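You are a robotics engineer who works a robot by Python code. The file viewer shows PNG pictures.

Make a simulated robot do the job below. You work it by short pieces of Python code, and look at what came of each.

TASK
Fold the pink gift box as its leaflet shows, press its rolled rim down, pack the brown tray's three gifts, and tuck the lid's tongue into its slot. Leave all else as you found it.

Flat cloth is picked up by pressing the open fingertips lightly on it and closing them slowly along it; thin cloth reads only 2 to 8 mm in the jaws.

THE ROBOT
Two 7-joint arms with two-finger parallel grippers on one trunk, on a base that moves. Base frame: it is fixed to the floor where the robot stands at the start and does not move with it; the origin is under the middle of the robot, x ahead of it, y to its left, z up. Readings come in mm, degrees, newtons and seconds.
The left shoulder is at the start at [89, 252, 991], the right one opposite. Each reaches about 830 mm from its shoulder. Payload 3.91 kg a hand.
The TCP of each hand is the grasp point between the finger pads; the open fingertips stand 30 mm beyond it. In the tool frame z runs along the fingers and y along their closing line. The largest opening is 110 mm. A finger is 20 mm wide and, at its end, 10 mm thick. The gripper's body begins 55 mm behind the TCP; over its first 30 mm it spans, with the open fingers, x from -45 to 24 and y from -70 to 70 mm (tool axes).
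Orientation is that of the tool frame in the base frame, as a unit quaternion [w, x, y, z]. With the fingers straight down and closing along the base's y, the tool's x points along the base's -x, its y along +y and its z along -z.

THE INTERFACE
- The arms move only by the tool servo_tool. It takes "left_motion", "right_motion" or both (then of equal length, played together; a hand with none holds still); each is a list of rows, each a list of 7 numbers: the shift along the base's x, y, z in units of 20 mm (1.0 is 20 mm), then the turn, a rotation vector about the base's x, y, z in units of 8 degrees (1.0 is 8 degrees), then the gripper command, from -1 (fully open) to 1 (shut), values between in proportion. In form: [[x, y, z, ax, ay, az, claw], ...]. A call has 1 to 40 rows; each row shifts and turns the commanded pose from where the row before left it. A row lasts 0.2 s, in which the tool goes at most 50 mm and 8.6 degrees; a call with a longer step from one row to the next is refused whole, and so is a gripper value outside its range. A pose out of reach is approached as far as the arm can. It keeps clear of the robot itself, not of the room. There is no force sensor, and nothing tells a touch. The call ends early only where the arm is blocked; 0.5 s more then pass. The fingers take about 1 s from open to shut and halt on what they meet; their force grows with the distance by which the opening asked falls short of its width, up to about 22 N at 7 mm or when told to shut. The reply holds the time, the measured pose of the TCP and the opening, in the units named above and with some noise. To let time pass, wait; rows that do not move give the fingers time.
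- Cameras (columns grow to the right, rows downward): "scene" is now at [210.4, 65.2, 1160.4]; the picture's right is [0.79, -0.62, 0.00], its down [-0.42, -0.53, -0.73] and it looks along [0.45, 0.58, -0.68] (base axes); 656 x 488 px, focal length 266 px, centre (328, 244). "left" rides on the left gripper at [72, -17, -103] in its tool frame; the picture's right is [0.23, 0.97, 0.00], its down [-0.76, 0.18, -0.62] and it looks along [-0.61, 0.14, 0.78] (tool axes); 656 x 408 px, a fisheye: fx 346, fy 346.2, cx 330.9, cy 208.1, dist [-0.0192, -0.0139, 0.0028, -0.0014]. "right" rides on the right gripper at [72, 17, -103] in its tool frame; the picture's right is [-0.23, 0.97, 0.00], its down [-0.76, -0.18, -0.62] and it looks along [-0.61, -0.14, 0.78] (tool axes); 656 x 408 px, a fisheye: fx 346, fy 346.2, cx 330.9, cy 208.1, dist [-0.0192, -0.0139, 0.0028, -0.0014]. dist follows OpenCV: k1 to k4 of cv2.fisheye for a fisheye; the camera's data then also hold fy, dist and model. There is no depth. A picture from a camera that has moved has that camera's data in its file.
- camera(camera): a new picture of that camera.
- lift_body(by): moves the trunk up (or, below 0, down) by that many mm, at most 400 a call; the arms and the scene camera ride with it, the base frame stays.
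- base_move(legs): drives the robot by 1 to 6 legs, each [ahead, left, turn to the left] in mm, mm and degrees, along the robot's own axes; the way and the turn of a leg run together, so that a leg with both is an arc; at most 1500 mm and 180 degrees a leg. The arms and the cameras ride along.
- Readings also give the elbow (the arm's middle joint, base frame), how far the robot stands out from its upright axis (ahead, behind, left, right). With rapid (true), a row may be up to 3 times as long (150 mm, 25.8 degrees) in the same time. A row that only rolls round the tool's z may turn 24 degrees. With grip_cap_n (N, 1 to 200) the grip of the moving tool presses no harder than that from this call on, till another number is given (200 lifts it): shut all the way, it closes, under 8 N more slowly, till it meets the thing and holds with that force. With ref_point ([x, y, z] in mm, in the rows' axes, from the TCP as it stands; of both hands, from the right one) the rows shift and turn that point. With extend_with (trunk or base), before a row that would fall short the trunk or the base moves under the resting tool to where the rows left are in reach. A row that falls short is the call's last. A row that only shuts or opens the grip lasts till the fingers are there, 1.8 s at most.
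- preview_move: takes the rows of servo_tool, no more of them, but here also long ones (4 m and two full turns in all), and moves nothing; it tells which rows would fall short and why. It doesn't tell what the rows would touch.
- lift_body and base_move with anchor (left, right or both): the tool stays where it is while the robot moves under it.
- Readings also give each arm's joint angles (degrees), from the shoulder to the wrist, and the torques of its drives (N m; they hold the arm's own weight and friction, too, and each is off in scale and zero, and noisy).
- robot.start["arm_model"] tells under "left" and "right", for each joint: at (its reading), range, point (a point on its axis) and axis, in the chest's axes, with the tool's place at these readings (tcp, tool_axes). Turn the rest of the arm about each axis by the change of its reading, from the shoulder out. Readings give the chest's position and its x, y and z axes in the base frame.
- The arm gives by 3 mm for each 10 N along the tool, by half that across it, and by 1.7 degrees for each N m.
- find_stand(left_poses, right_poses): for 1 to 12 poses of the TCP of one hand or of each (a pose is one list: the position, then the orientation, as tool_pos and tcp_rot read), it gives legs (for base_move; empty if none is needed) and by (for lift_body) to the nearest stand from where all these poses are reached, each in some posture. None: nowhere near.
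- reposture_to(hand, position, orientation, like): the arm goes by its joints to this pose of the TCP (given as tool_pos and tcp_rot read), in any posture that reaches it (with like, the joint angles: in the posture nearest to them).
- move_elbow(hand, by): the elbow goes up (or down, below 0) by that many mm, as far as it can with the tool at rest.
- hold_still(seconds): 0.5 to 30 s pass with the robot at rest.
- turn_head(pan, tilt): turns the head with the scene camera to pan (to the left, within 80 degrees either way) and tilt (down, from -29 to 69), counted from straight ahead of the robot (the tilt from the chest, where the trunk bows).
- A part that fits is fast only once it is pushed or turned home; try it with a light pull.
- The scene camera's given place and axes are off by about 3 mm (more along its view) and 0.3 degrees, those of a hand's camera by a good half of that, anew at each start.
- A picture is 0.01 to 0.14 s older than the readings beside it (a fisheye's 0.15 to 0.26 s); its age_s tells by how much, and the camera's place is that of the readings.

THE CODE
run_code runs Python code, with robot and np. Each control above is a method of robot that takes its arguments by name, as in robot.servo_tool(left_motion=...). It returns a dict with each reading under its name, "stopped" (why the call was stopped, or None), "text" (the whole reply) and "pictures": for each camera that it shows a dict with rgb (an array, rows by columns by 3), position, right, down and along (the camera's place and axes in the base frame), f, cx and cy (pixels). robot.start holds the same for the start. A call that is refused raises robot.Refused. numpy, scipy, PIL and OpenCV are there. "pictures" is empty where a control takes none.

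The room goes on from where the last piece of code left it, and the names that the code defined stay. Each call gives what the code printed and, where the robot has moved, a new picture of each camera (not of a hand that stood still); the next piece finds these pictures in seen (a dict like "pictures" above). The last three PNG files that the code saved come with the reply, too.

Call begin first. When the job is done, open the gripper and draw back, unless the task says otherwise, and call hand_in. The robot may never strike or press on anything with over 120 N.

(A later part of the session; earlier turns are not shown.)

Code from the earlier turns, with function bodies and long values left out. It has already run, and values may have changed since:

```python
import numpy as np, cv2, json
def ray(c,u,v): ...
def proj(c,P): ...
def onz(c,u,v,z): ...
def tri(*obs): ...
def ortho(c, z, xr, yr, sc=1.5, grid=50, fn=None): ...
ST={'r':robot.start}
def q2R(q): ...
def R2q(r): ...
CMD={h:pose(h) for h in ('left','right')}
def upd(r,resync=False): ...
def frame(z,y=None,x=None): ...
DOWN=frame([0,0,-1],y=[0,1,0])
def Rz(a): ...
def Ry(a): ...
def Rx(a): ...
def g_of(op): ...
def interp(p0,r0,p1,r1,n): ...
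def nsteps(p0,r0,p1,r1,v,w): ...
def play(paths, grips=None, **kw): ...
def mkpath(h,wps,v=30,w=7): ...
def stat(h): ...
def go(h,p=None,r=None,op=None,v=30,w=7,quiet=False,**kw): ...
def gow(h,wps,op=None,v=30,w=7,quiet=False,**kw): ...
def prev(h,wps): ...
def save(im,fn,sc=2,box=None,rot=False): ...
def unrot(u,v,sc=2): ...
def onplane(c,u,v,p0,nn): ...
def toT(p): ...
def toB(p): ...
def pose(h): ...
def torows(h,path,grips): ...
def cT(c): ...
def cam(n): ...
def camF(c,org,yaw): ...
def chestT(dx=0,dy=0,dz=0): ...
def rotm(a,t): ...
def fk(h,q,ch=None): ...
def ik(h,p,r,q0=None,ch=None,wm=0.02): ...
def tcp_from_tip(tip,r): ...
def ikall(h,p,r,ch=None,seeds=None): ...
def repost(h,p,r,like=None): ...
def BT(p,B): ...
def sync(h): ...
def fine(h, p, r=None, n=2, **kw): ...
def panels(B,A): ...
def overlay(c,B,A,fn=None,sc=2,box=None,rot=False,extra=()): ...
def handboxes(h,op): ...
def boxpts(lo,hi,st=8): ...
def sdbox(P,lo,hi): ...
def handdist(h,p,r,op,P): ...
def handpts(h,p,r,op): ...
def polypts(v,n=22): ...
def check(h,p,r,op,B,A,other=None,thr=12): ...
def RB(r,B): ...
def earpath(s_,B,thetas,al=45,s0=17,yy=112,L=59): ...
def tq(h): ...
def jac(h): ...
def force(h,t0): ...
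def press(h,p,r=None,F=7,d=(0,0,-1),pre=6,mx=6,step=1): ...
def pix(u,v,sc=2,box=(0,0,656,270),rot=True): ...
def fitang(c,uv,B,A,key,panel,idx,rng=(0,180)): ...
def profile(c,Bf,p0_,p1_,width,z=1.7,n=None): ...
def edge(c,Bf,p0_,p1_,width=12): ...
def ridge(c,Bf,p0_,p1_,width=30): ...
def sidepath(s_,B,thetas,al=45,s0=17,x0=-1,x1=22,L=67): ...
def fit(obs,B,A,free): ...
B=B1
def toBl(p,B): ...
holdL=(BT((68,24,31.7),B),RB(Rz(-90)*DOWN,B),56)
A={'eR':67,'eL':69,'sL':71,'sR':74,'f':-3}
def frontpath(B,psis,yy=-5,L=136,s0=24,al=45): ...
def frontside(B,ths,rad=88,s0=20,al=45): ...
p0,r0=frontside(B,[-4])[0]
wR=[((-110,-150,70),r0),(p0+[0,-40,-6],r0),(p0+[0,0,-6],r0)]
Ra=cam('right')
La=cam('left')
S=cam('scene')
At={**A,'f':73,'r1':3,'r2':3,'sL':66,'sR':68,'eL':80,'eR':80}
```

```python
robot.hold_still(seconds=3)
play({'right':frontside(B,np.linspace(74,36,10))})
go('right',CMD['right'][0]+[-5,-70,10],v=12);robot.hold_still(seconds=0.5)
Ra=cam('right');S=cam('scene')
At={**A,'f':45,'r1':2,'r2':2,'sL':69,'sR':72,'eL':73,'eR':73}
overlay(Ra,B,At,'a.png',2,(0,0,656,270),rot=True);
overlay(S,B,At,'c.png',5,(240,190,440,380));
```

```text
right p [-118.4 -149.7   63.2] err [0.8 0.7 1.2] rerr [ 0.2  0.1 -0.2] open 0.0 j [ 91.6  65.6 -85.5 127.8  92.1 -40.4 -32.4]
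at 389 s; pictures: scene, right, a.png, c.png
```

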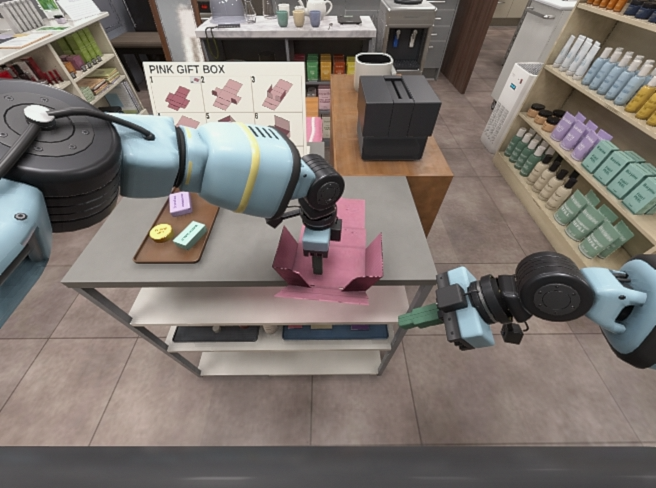

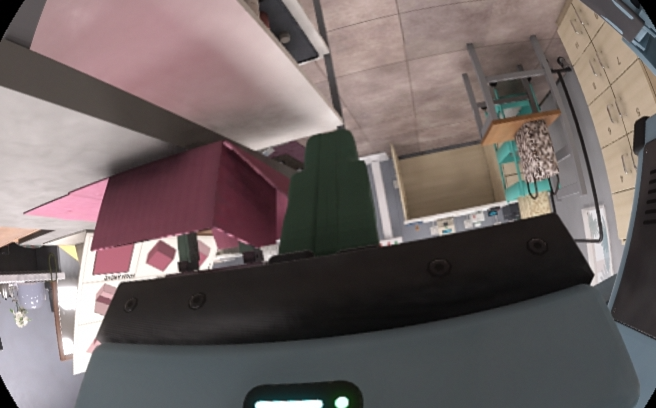

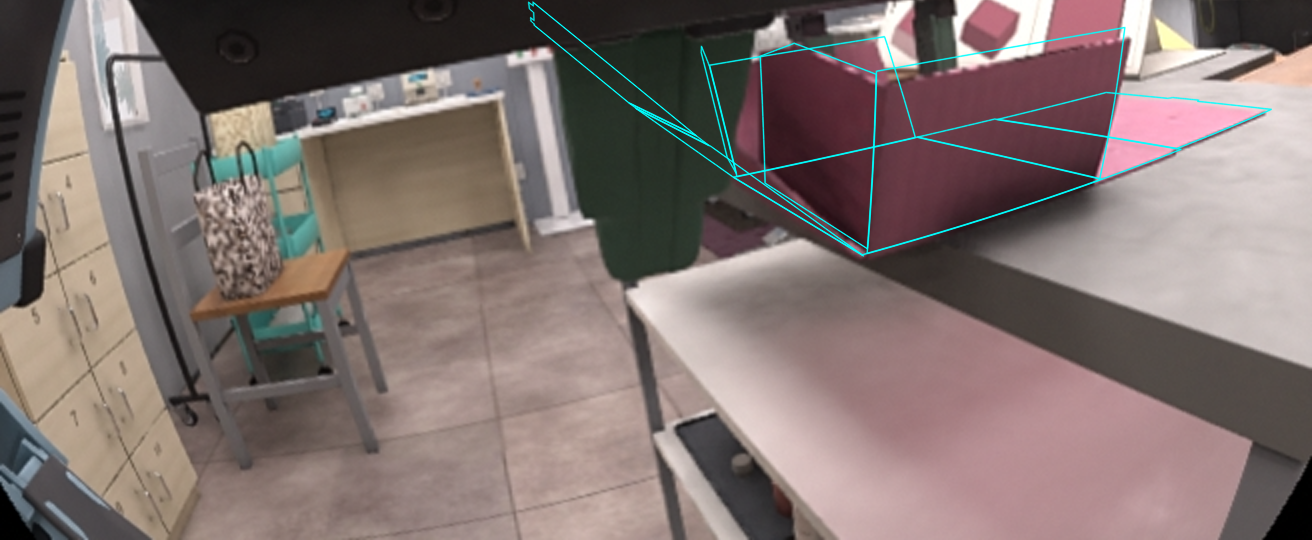

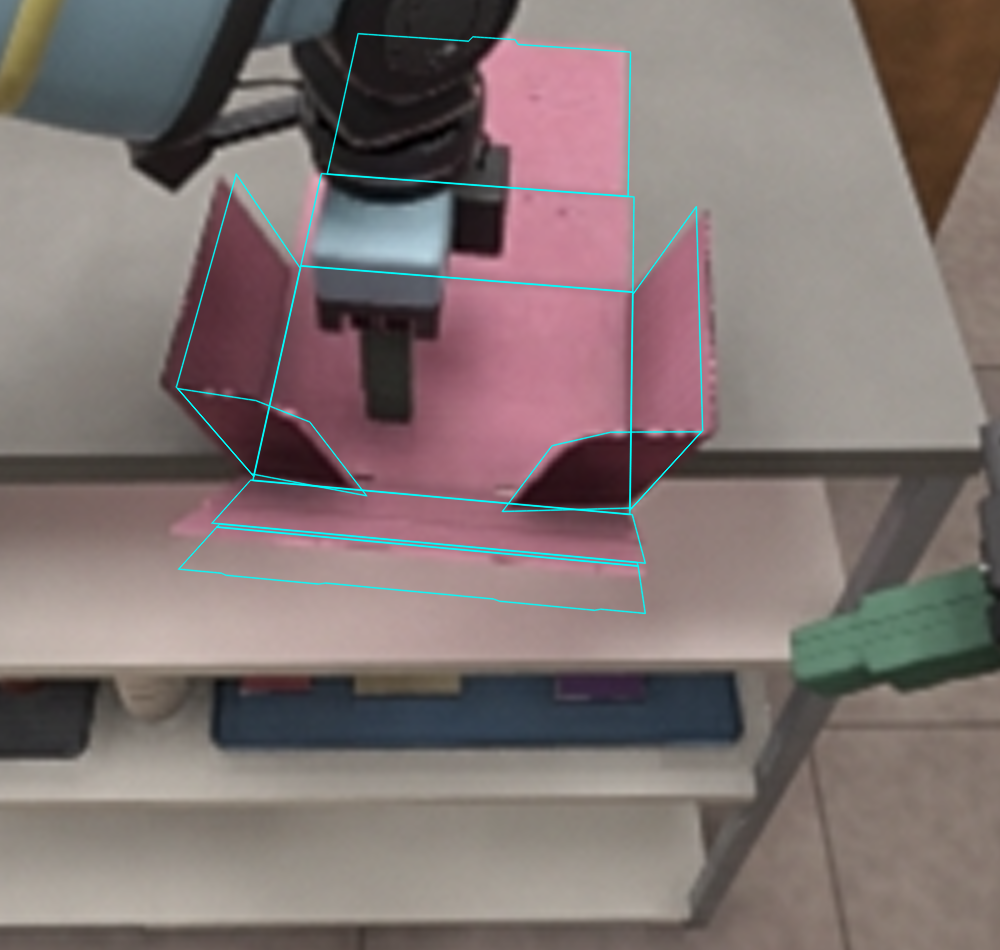

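```python
A={'f':53,'r1':1,'r2':1,'sL':64,'sR':66,'eL':73,'eR':73}
go('left',CMD['left'][0]+[0,0,20],v=5,quiet=True)
go('left',CMD['left'][0]+[0,0,130],v=20,quiet=True)
go('left',(-40,330,220),Rz(-80)*Ry(-20)*DOWN)
gow('right',[((-118,-200,150),None),((-60,-160,220),Rz(110)*DOWN)],op=90)
r=upd(robot.base_move(legs=[[95,-70,0]]),True);print(r['robot x, y, heading'],toT(r['chest position']))
stat('left');stat('right')
r=upd(robot.turn_head(pan=0,tilt=55))
S=cam('scene');overlay(S,B,A,'a.png',4,(170,130,450,380));
```

```text
left p [-42.4 330.9 219. ] err [-2.4  0.9 -1. ] rerr [0.1 0.2 0.2] open 56.2 j [ 148.    70.3 -113.9  109.8  114.6  -76.8  -43.4]
right p [ -58.8 -160.1  222.5] err [ 1.2 -0.1  2.5] rerr [-0.   0.2  0.1] open 89.8 j [125.8  40.6 -84.2 113.1 100.1 -97.7 -36.9]
[-36.5, 188.4, 17.3] [-364.9  -66.2  334.6]
left p [ 52.3 260.8 219.4] err [0. 0. 0.] rerr [0. 0. 0.] open 56.2 j [ 149.7   70.1 -115.8  110.   114.9  -76.1  -43.5]
right p [  36.9 -230.3  221.6] err [0. 0. 0.] rerr [0. 0. 0.] open 89.8 j [125.7  40.6 -84.3 113.1 100.  -97.5 -36.9]
at 400 s; pictures: scene, right, left, a.png
```

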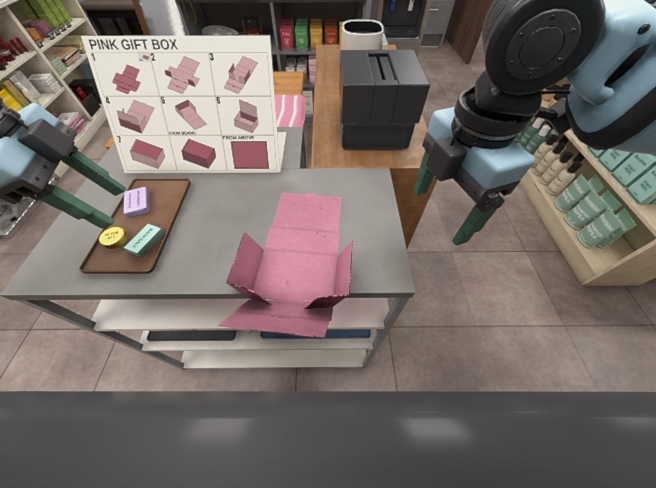

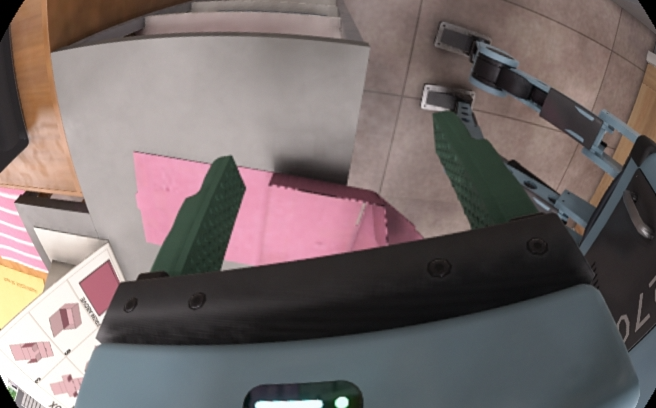

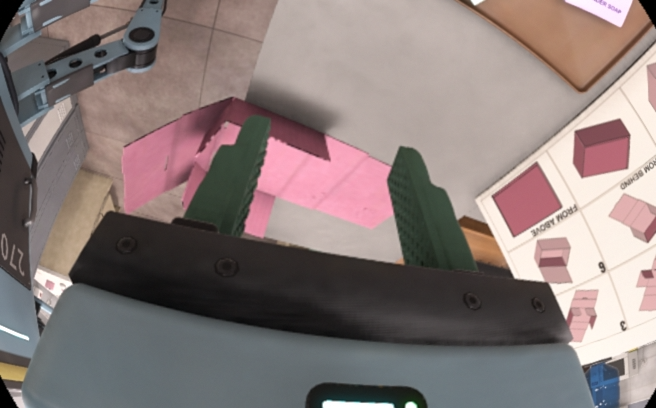

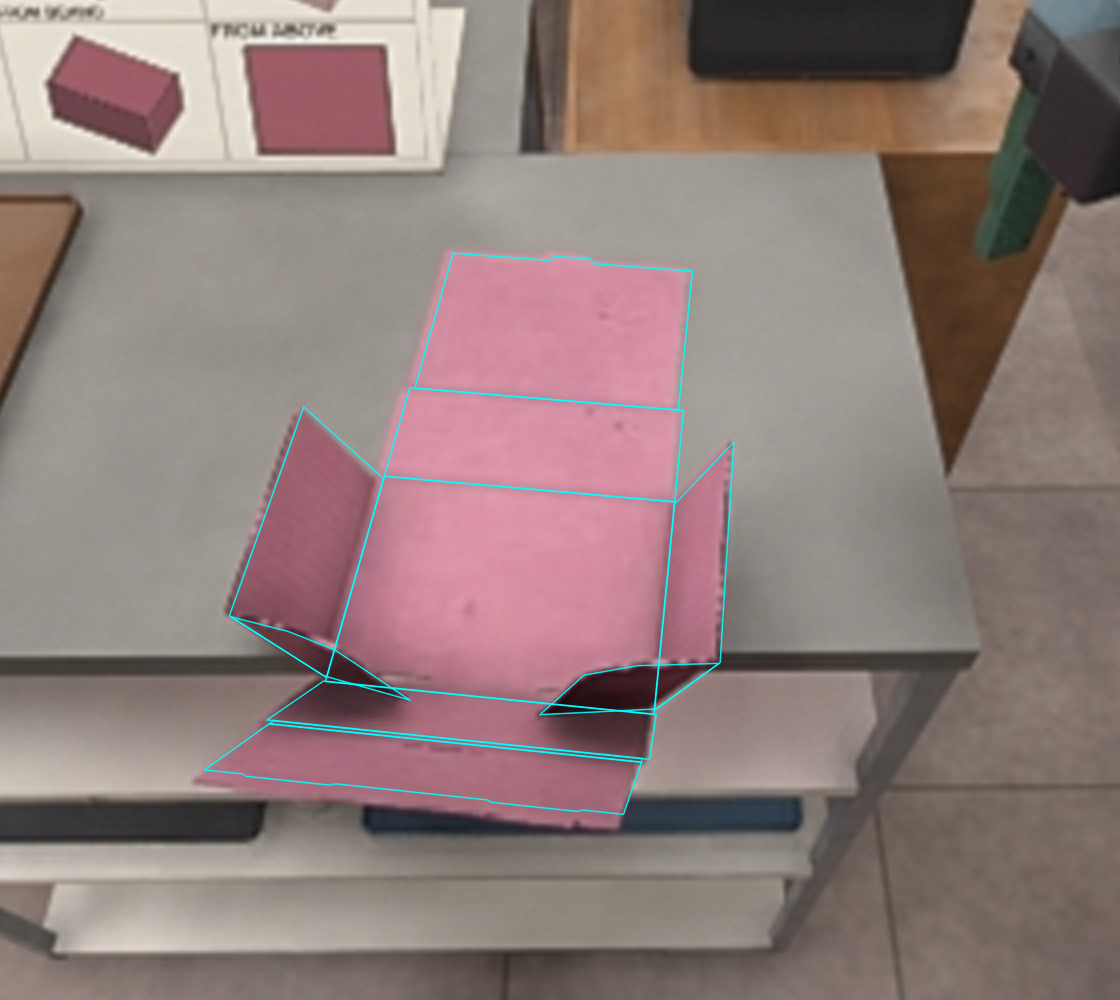

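```python
A['f']=51
def wallgrip(B,s_,ang,xb=62,along=62,flip=True):
    u=np.array([0,s_*np.cos(np.radians(ang)),np.sin(np.radians(ang))])
    r=Rx(-s_*(90-ang))*(Rz(180) if flip else Rz(0))*DOWN
    return BT(np.array([xb,s_*80.3,1.0])+along*u,B),RB(r,B)
pg,rg=wallgrip(B,-1,66)
print(pg,check('right',pg,rg,30,B,A,thr=20))
def Binterp(Ba,Bb,n,c=(57,0,0)):
    ca,cb=BT(c,Ba),BT(c,Bb);out=[]
    for t in np.linspace(0,1,n+1)[1:]:
        yw=Ba[1]+(Bb[1]-Ba[1])*t;o=ca+(cb-ca)*t-Rz(yw).apply(c);out.append((tuple(o),yw))
    return out
Bm=((45,-10,0),-12);Bt=((100,-65,0),-90)
Bs=Binterp(B,Bm,8)+Binterp(Bm,Bt,24)
print(max(panels(b,A)['lid'][:,0].max() for b in Bs))
path=[(wallgrip(b,-1,66)[0]+[0,0,1.5],wallgrip(b,-1,66)[1]) for b in Bs]
ap=pg-70*rg.apply([0,0,1])
prev('right',[(ap,rg),(pg,rg)]+path[3::4]);
```

```text
[  30.2 -109.7   57.6] ['sideR~tip- 14.6']
347.03173933311734
every row is in reach
at 400 s; pictures: scene
```

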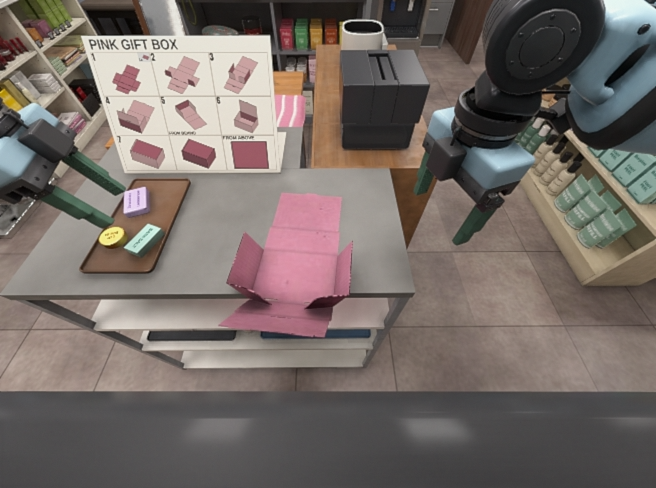

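```python
go('right',ap,rg,op=34);go('right',pg,rg,v=10)
robot.hold_still(seconds=0.5)
overlay(cam('right'),B,A,'a.png',2,(0,0,656,270),rot=True);
overlay(cam('scene'),B,A,'b.png',4,(170,130,450,380));
```

```text
right p [  27.5 -138.3  120.4] err [ 0.4 -0.4 -1.2] rerr [-0. -0. -0.] open 34.4 j [106.8  39.7 -83.2 118.1  85.3 -69.9 -96.6]
right p [  27.8 -108.2   56.4] err [-2.4  1.5 -1.2] rerr [ 0.   0.1 -0.1] open 34.4 j [101.7  34.2 -88.2 113.3  77.2 -64.7 -95.4]
at 406 s; pictures: scene, right, a.png, b.png
```

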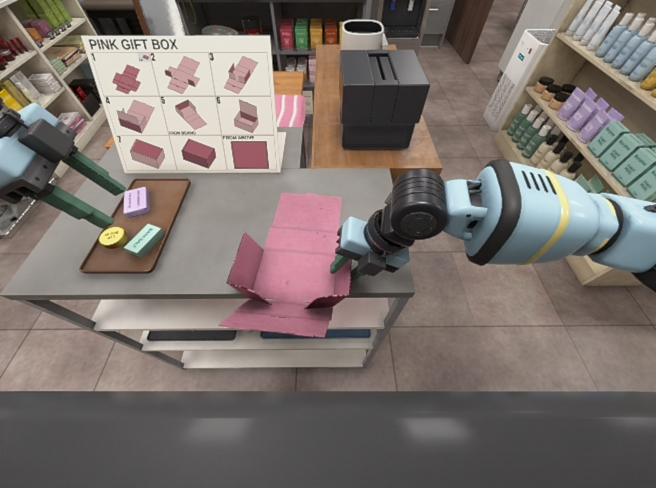

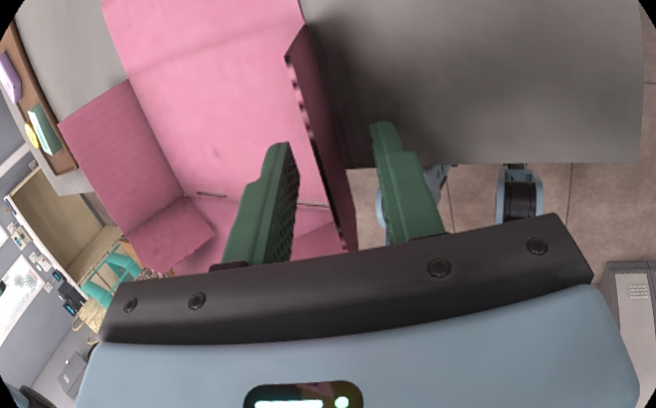

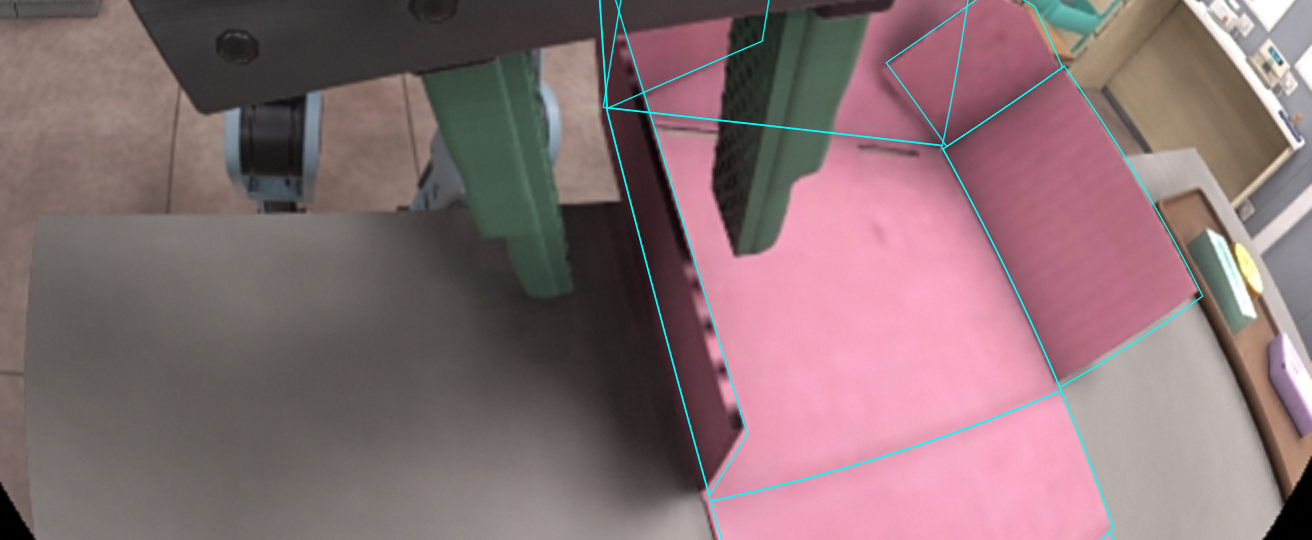

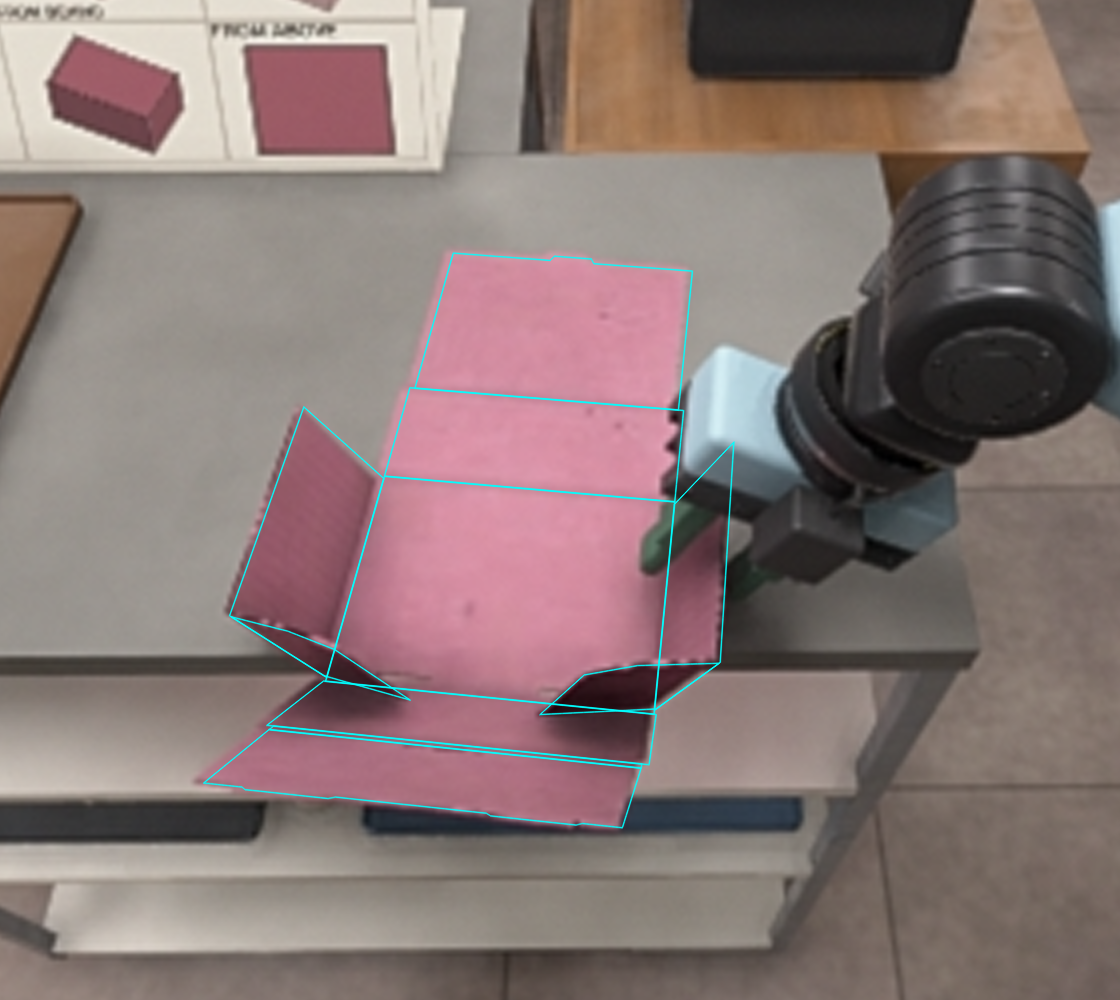

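```python
def grip(h,op,cap=None,n=2):
    kw={} if cap is None else {'grip_cap_n':cap}
    play({h:[CMD[h]]*n},{h:g_of(op)},**kw);print(h,'opening',ST['r'][h+'_opening'])
grip('right',0,7)
go('right',pg+[0,0,2],v=2,quiet=True)
play({'right':[(p_+[0,0,0.5],r_) for p_,r_ in path]});stat('right')
robot.hold_still(seconds=0.5)
overlay(cam('right'),Bt,A,'a.png',2,(0,0,656,270),rot=True);
overlay(cam('scene'),Bt,A,'b.png',4,(220,130,500,340));
```

```text
right opening 1.7
right p [  -7.7 -127.8   58.9] err [-2.2 -0.8 -0.7] rerr [-0.  -0.2  0.1] open 1.7 j [  94.5   25.3  -86.2  127.7   45.  -101.     6. ]
at 416 s; pictures: scene, right, a.png, b.png
```

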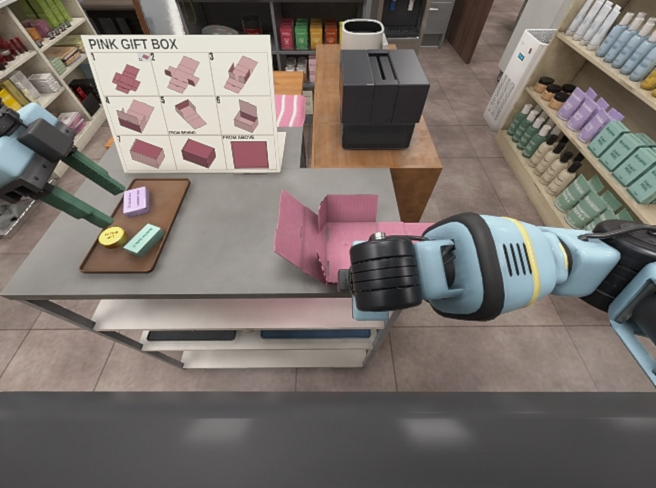

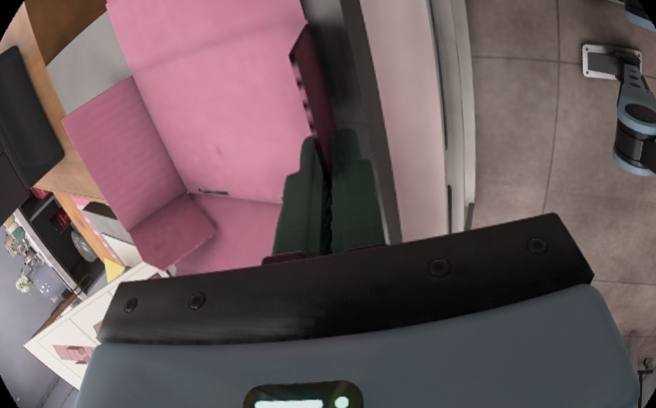

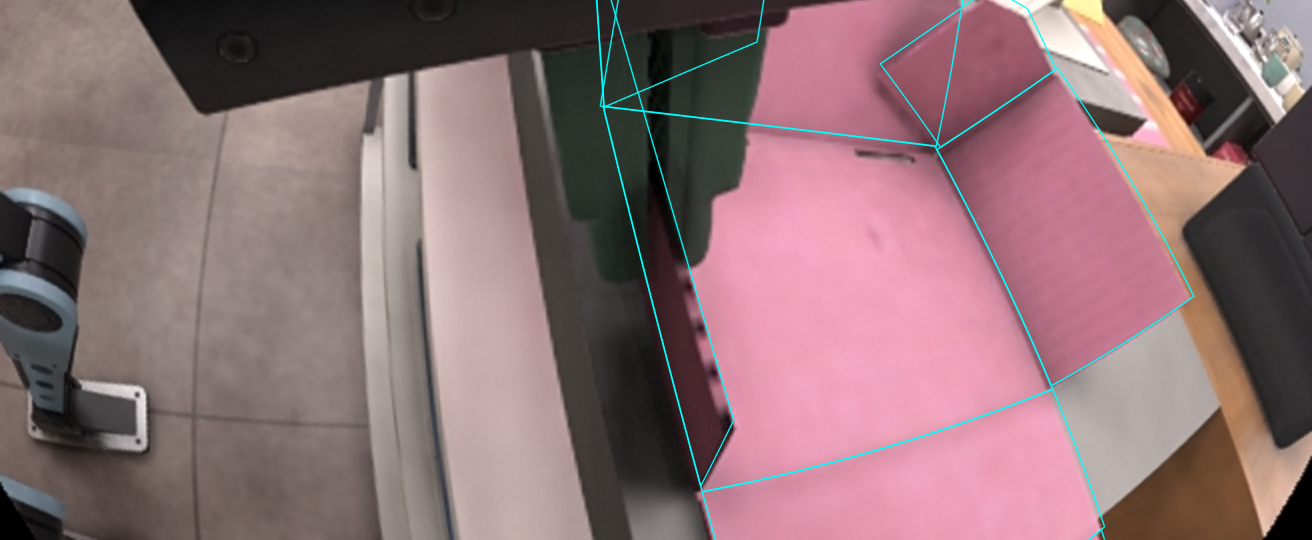

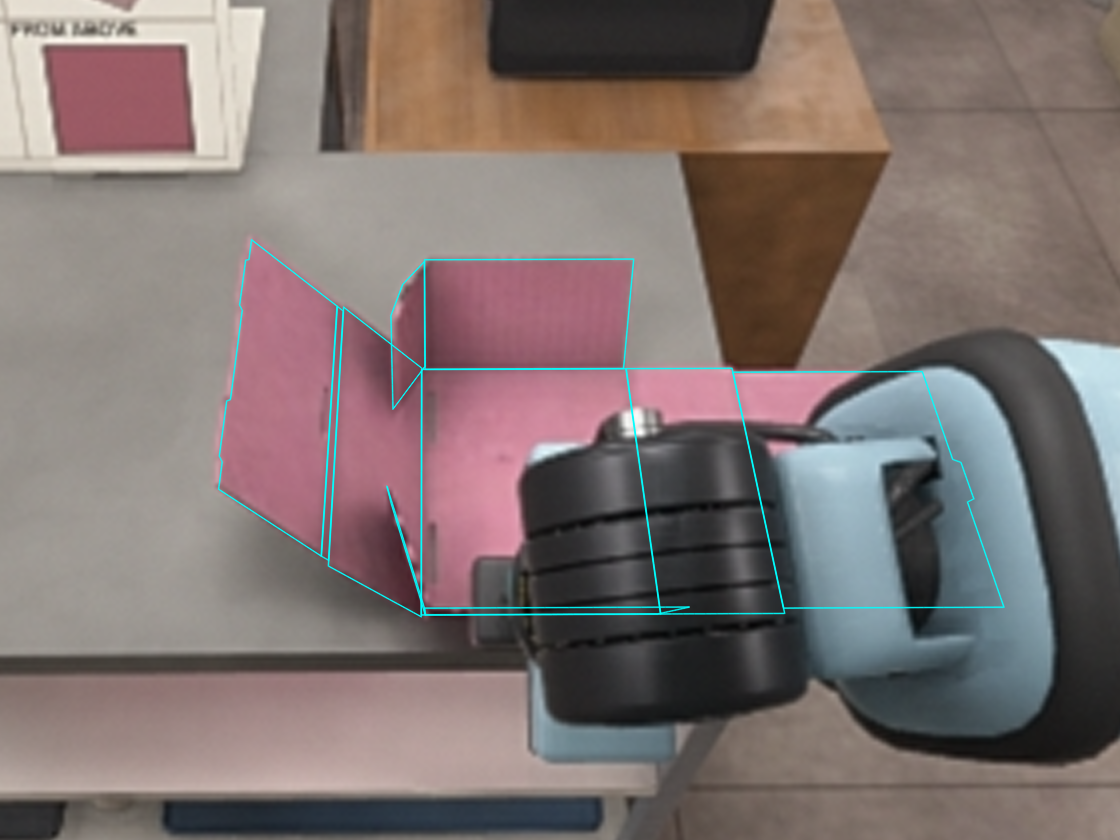

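```python
B=((98.5,-65.5,0),-90)
go('right',CMD['right'][0]+[0,0,-2],v=2,quiet=True)
grip('right',30,200)
p,r=CMD['right'];go('right',p-75*r.apply([0,0,1]),v=15)
rh=RB(Rz(180)*Ry(-45)*DOWN,B)
def holdpose(B,xb=99,yb=0,al=45):
    rh=RB(Rz(180)*Ry(-al)*DOWN,B);return BT((xb,yb,1.7),B)-rh.apply([10,0,30]),rh
ph,rh=holdpose(B);holdR=(ph,rh,84)
print(ph,check('right',*holdR,B,A,thr=20))
for g in(60,90,120,150): print(g,check('right',*holdR,B,{**A,'f':91,'sL':90,'sR':90,'eL':90,'eR':90,'r1':g/2,'r2':g/2},thr=20))
wR=[((70,-190,150),RB(Rz(180)*Ry(-25)*DOWN,B)),(ph+[0,-10,50],rh)]
prev('right',wR+[(ph,rh)]);
def frontpush(B,ths,rad=90,yy=0,al=45):
    r=Ry(-al)*DOWN; out=[]
    for th in ths:
        t=np.radians(th);d=np.array([-np.cos(t),0,np.sin(t)]);nrm=np.array([np.sin(t),0,np.cos(t)])
        U=np.array([-3.5,yy,1.2])+rad*d-1.0*nrm
        out.append((BT(U+r.apply([10,0,-30]),B),RB(r,B)))
    return out
p0,r0=frontpush(B,[46],rad=100)[0]
wL=[((90,160,150),r0),(p0+[0,55,15],r0),(p0+[0,8,-2],r0)]
for p_,r_ in mkpath('left',wL): 
    c_=check('left',p_,r_,40,B,A,holdR)
    if len(c_)>1: print(p_,c_)
print(check('left',*frontpush(B,[91])[0],40,B,{**A,'f':90},holdR))
prev('left',wL+frontpush(B,[50,70,91]));
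```

```text
right opening 29.7
right p [ -38.4 -127.   126.1] err [-2.4 -0.  -0.1] rerr [ 0.1 -0.3 -0.3] open 29.7 j [112.9  23.5 -90.9 135.1  61.8 -99.8  19.5]
[  98.5 -178.6   30. ] ['floor~tip+ 0.9', 'back~tip+ 13.1', 'lid~cam 18.2', 'table~tip+ 1.7']
60 ['floor~tip+ 0.9', 'back~tip+ 13.1', 'lid~cam 18.2', 'table~tip+ 1.7']
90 ['floor~tip+ 0.9', 'back~tip+ 13.1', 'lid~cam 18.2', 'table~tip+ 1.7']
120 ['floor~tip+ 0.9', 'back~tip+ 13.1', 'lid~cam 18.2', 'table~tip+ 1.7']
150 ['floor~tip+ 0.9', 'back~tip+ 13.1', 'lid~cam 18.2', 'table~tip+ 1.7']
every row is in reach
['inner~tip+ 0.9', 'OTHER tip+ 116']
every row is in reach
at 419 s; pictures: scene, right
```

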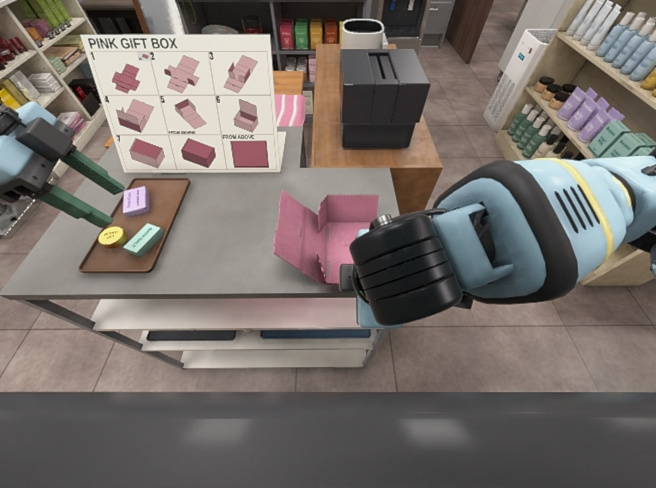

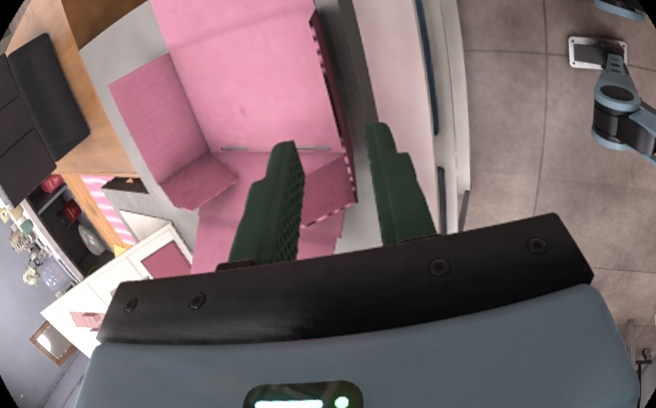

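```python
gow('right',wR[:1]);gow('right',wR[1:],op=84)
press('right',ph,F=12,mx=7)
gow('left',wL[:2],op=40,v=25)
robot.hold_still(seconds=0.5)
Ra=cam('right');La=cam('left')
overlay(Ra,B,A,'a.png',2,(0,0,656,270),rot=True);
overlay(La,B,A,'b.png',2,(0,0,656,270),rot=True);
overlay(cam('scene'),B,A,'c.png',4,(220,130,500,340));
```

```text
right p [  67.6 -189.   151.2] err [-2.4  1.   1.2] rerr [ 0.4 -0.1 -0.2] open 29.7 j [105.3  44.4 -75.3 109.8  94.8 -75.8 -26.9]
right p [  97.  -188.2   81.6] err [-1.5  0.4  1.6] rerr [-0.1  0.2  0.1] open 84.0 j [ 88.9  45.9 -70.   99.4 103.1 -59.1 -49.3]
press right depth 7.0 force [ -2.4  -1.3 -10. ]
right p [  96.4 -177.6   29.9] err [-2.1  1.1  6.9] rerr [0.4 0.  0.1] open 83.9 j [ 85.3  43.5 -72.5  95.8 101.3 -54.7 -53.1]
left p [ 97.7  91.2 101.7] err [-0.8 -0.2  0.1] rerr [ 0.  -0.4  0. ] open 40.0 j [ 122.3   51.2 -111.3  101.   131.3  -42.9  -64.7]
at 432 s; pictures: scene, right, left, a.png, b.png, c.png
```

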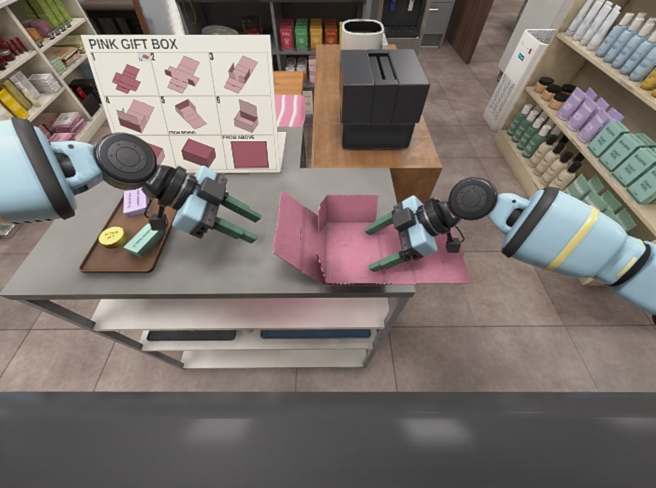

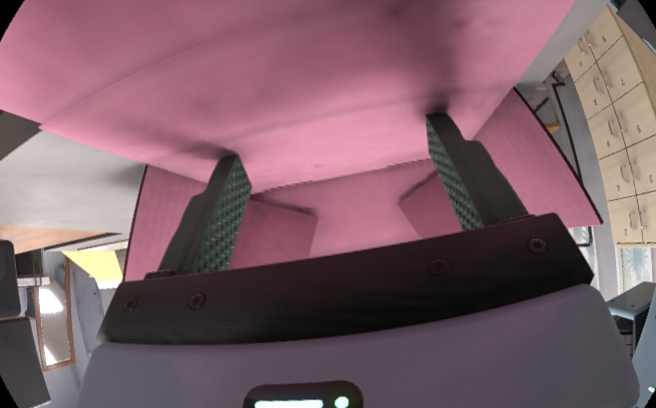

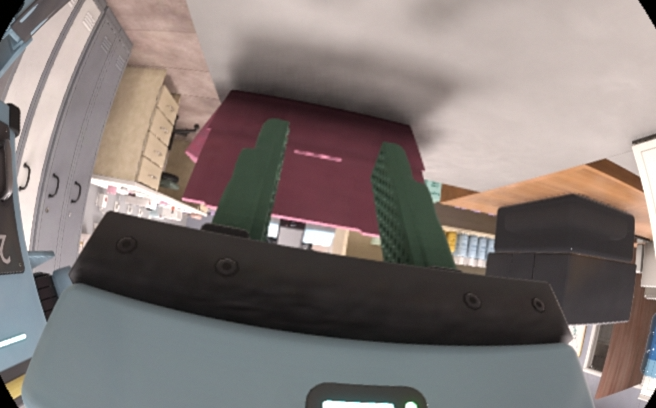

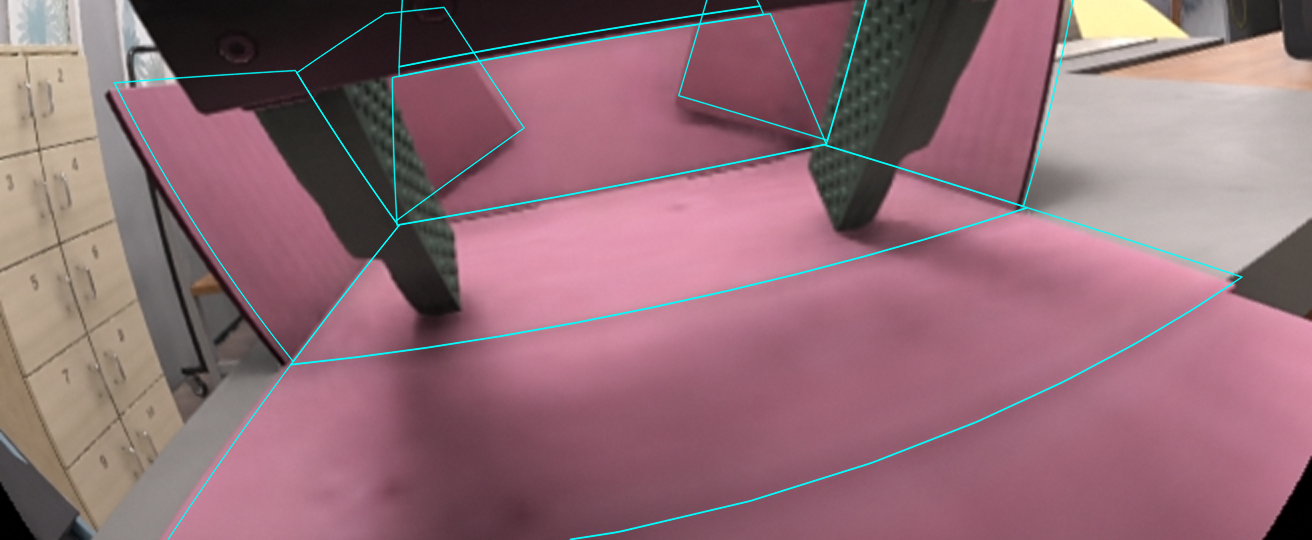

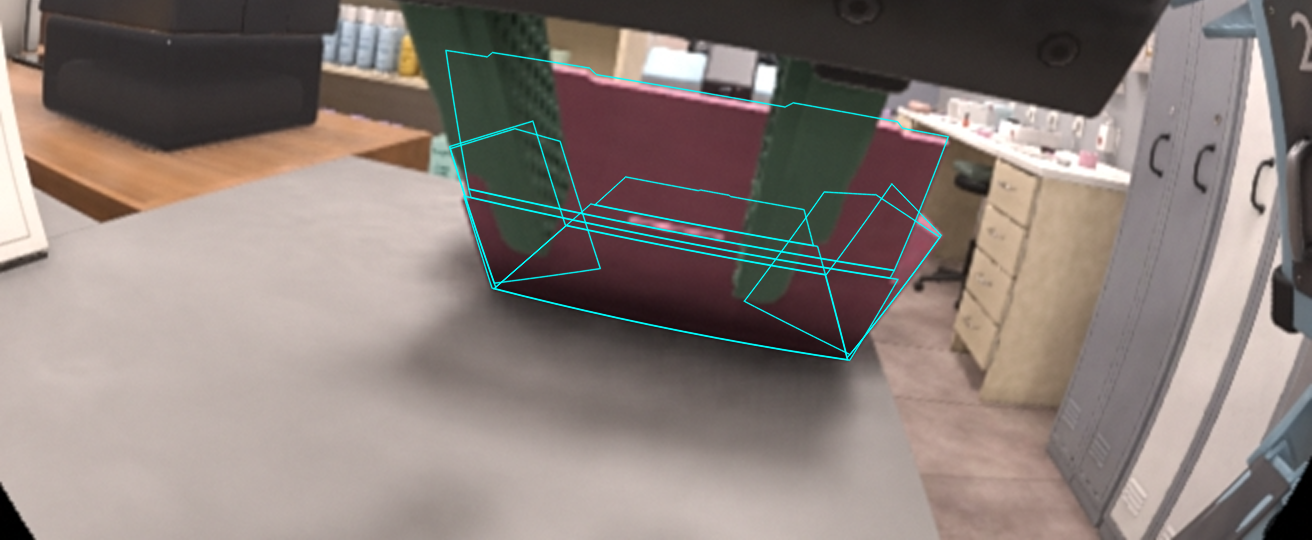

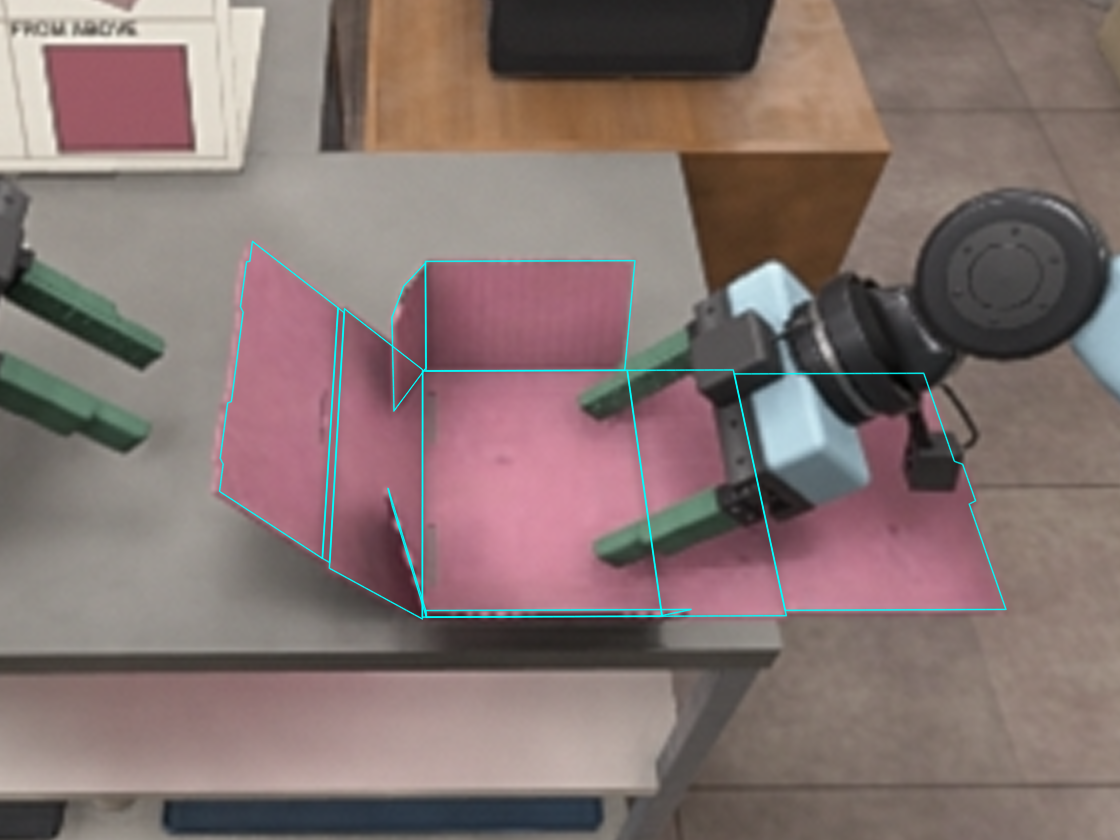

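```python
B=((98.5,-64.5,0),-90)
def look3(A,B_=None,box=(270,130,470,310)):
    B_=B_ or B; robot.hold_still(seconds=0.5)
    global Ra,La,S
    Ra=cam('right');La=cam('left');S=cam('scene')
    overlay(Ra,B_,A,'a.png',2,(0,0,656,270),rot=True);overlay(La,B_,A,'b.png',2,(0,0,656,270),rot=True);overlay(S,B_,A,'c.png',5,box)
go('left',*frontpush(B,[45],rad=92)[0],v=10)
play({'left':frontpush(B,np.linspace(48,91,16),rad=92)});stat('left')
At={'f':89,'r1':5,'r2':4,'sL':63,'sR':65,'eL':90,'eR':90}
look3(At)
```

```text
left p [97.5 34.  80.6] err [-1.   0.9  0.9] rerr [ 0.  -0.4  0. ] open 40.0 j [ 121.9   42.7 -114.4  100.3  129.9  -35.2  -60. ]
left p [ 97.1 -34.3 107.1] err [-1.4 -1.  -0.2] rerr [ 0.  -0.4  0. ] open 39.9 j [ 124.5   33.5 -114.1   99.3  127.5  -32.   -49.6]
at 438 s; pictures: scene, left, a.png, b.png, c.png
```

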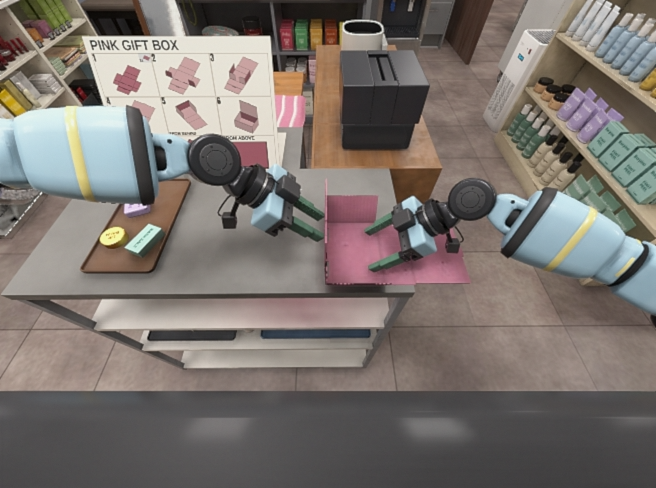

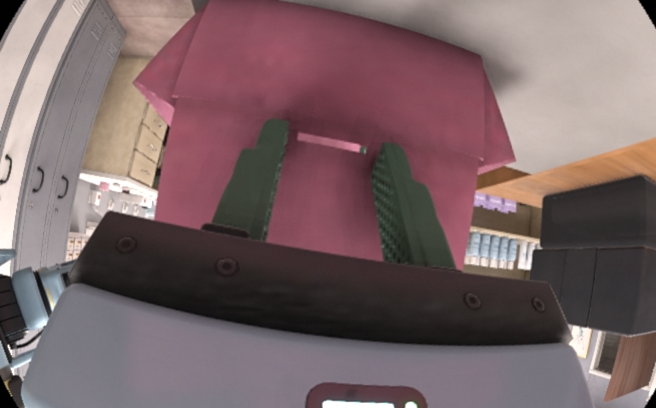

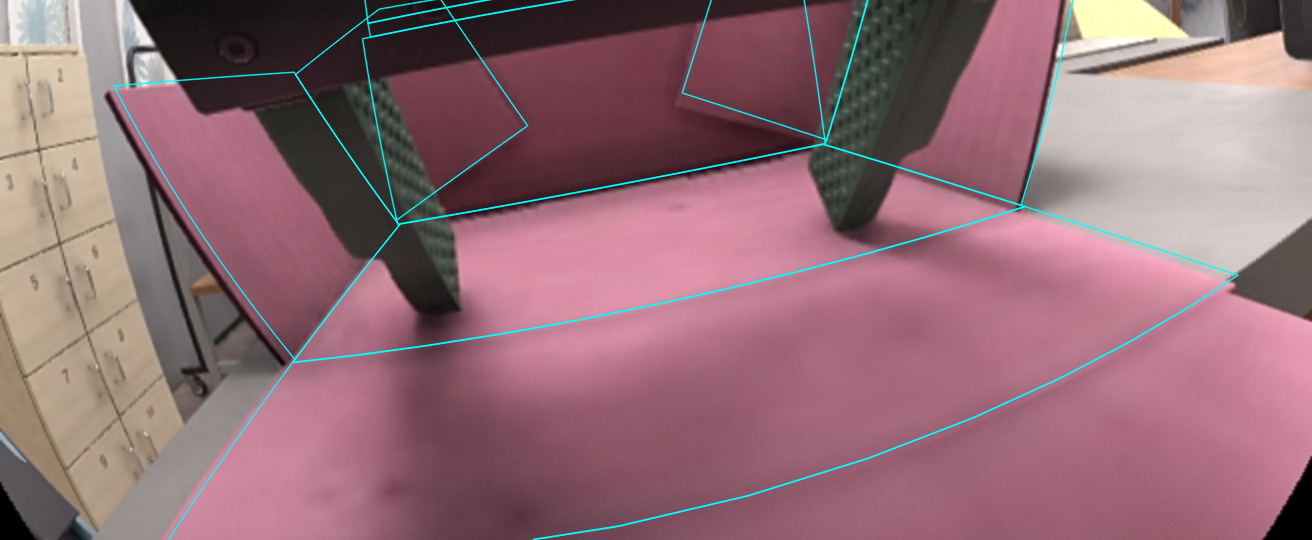

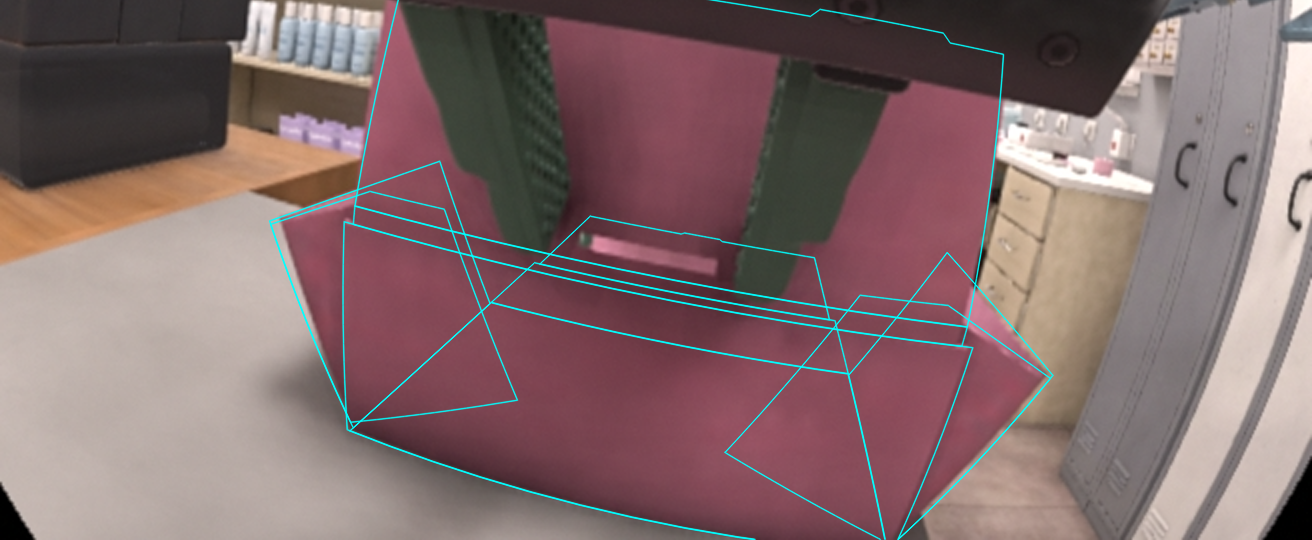

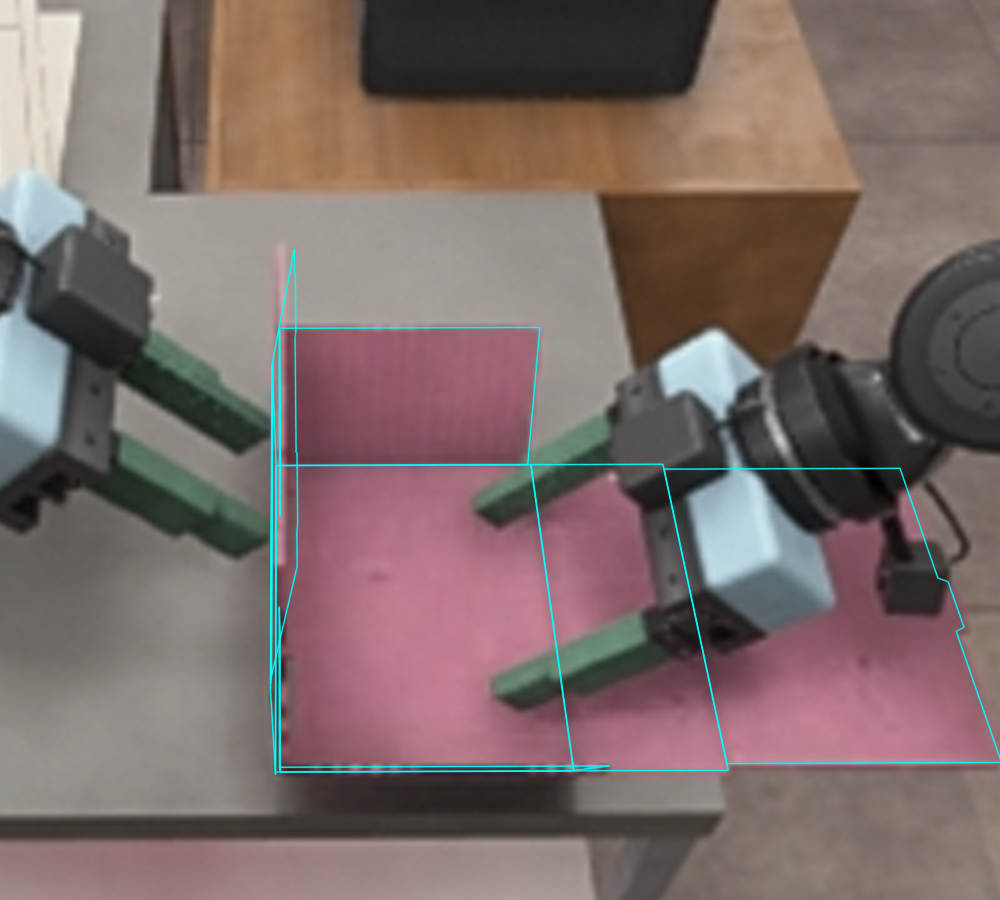

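```python
robot.hold_still(seconds=12)
play({'left':frontpush(B,np.linspace(87,60,8),rad=92)})
go('left',CMD['left'][0]+[0,45,25],v=15)
A={'f':67,'r1':2,'r2':1,'sL':65,'sR':66,'eL':80,'eR':80}
look3(A)
rv_=RB(Rz(90)*DOWN,B)   # fingers close along the box's x, camera toward the robot
def rollpose(B,g,op,f=91,s=55,yy=0):
    gp=np.radians(g+f-90);h=np.radians(g/2+f-90);t=np.radians(f)
    r2=np.array([-3.5-67.7*np.cos(t),0,0.9+67.7*np.sin(t)])+4.3*np.array([np.sin(h),0,np.cos(h)])
    d=np.array([np.sin(gp),0,np.cos(gp)]);no=np.array([-np.cos(gp),0,np.sin(gp)])
    if gp<=np.pi/2: c=r2+s*d+4.9*no;xi,zt=c[0]-5,c[2]-4
    else: c=r2+(s-5)*d+0.9*no;xi,zt=c[0],c[2]
    return BT((xi-op/2,yy,zt+30),B),RB(Rz(90)*DOWN,B)
for g in(0,30,60,90,105,120,135,150,165):
    op=58 if g<=105 else max(6,58-(g-105)*0.62)
    p,r=rollpose(B,g,op);print(g,round(op),toBl(p,B),check('left',p,r,op,B,{'f':91,'r1':g/2,'r2':g/2,'sL':88,'sR':88,'eL':90,'eR':90},holdR,thr=6))
p0,r0=rollpose(B,3,58,f=62)
prev('left',[(p0+[0,50,40],r0),(p0,r0)]+[rollpose(B,g,58) for g in(10,50,90,130)]);
```

```text
left p [ 96.6  59.4 118.6] err [-1.9  0.3 -0.9] rerr [-0.1 -0.3 -0.1] open 40.1 j [ 124.2   47.5 -111.5  102.   130.3  -41.   -59.5]
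0 58 [-40.2  -0.  154. ] ['inner~tip- -0.2', 'OTHER body 125']
30 58 [-11.    0.  148.4] ['inner~tip- -1.2', 'OTHER body 95']
60 58 [ 11.6  -0.  129.2] ['inner~tip- -0.8', 'OTHER body 69']
90 58 [ 21.8  -0.  101.6] ['front~tip+ 5.7', 'rim~tip+ 5.7', 'inner~tip- 0.3', 'OTHER body 53']
105 58 [20.4 -0.  88.2] ['inner~tip- 0.2', 'OTHER body 52']
120 49 [20.4 -0.  75.7] ['front~tip+ 1.2', 'rim~tip+ 1.6', 'inner~tip- 0.2', 'OTHER body 43']
135 39 [17.4 -0.  64.8] ['front~tip+ -0.5', 'rim~fin+ 0.0', 'inner~tip- 0.2', 'OTHER body 39']
150 30 [11.8 -0.  56.3] ['front~tip+ 0.2', 'rim~fin+ 0.9', 'inner~tip- 0.2', 'OTHER body 41']
165 21 [ 4.5 -0.  50.8] ['front~tip+ 2.7', 'rim~fin+ 3.6', 'inner~tip- 0.2', 'OTHER body 47']
every row is in reach
at 453 s; pictures: scene, left, a.png, b.png, c.png
```

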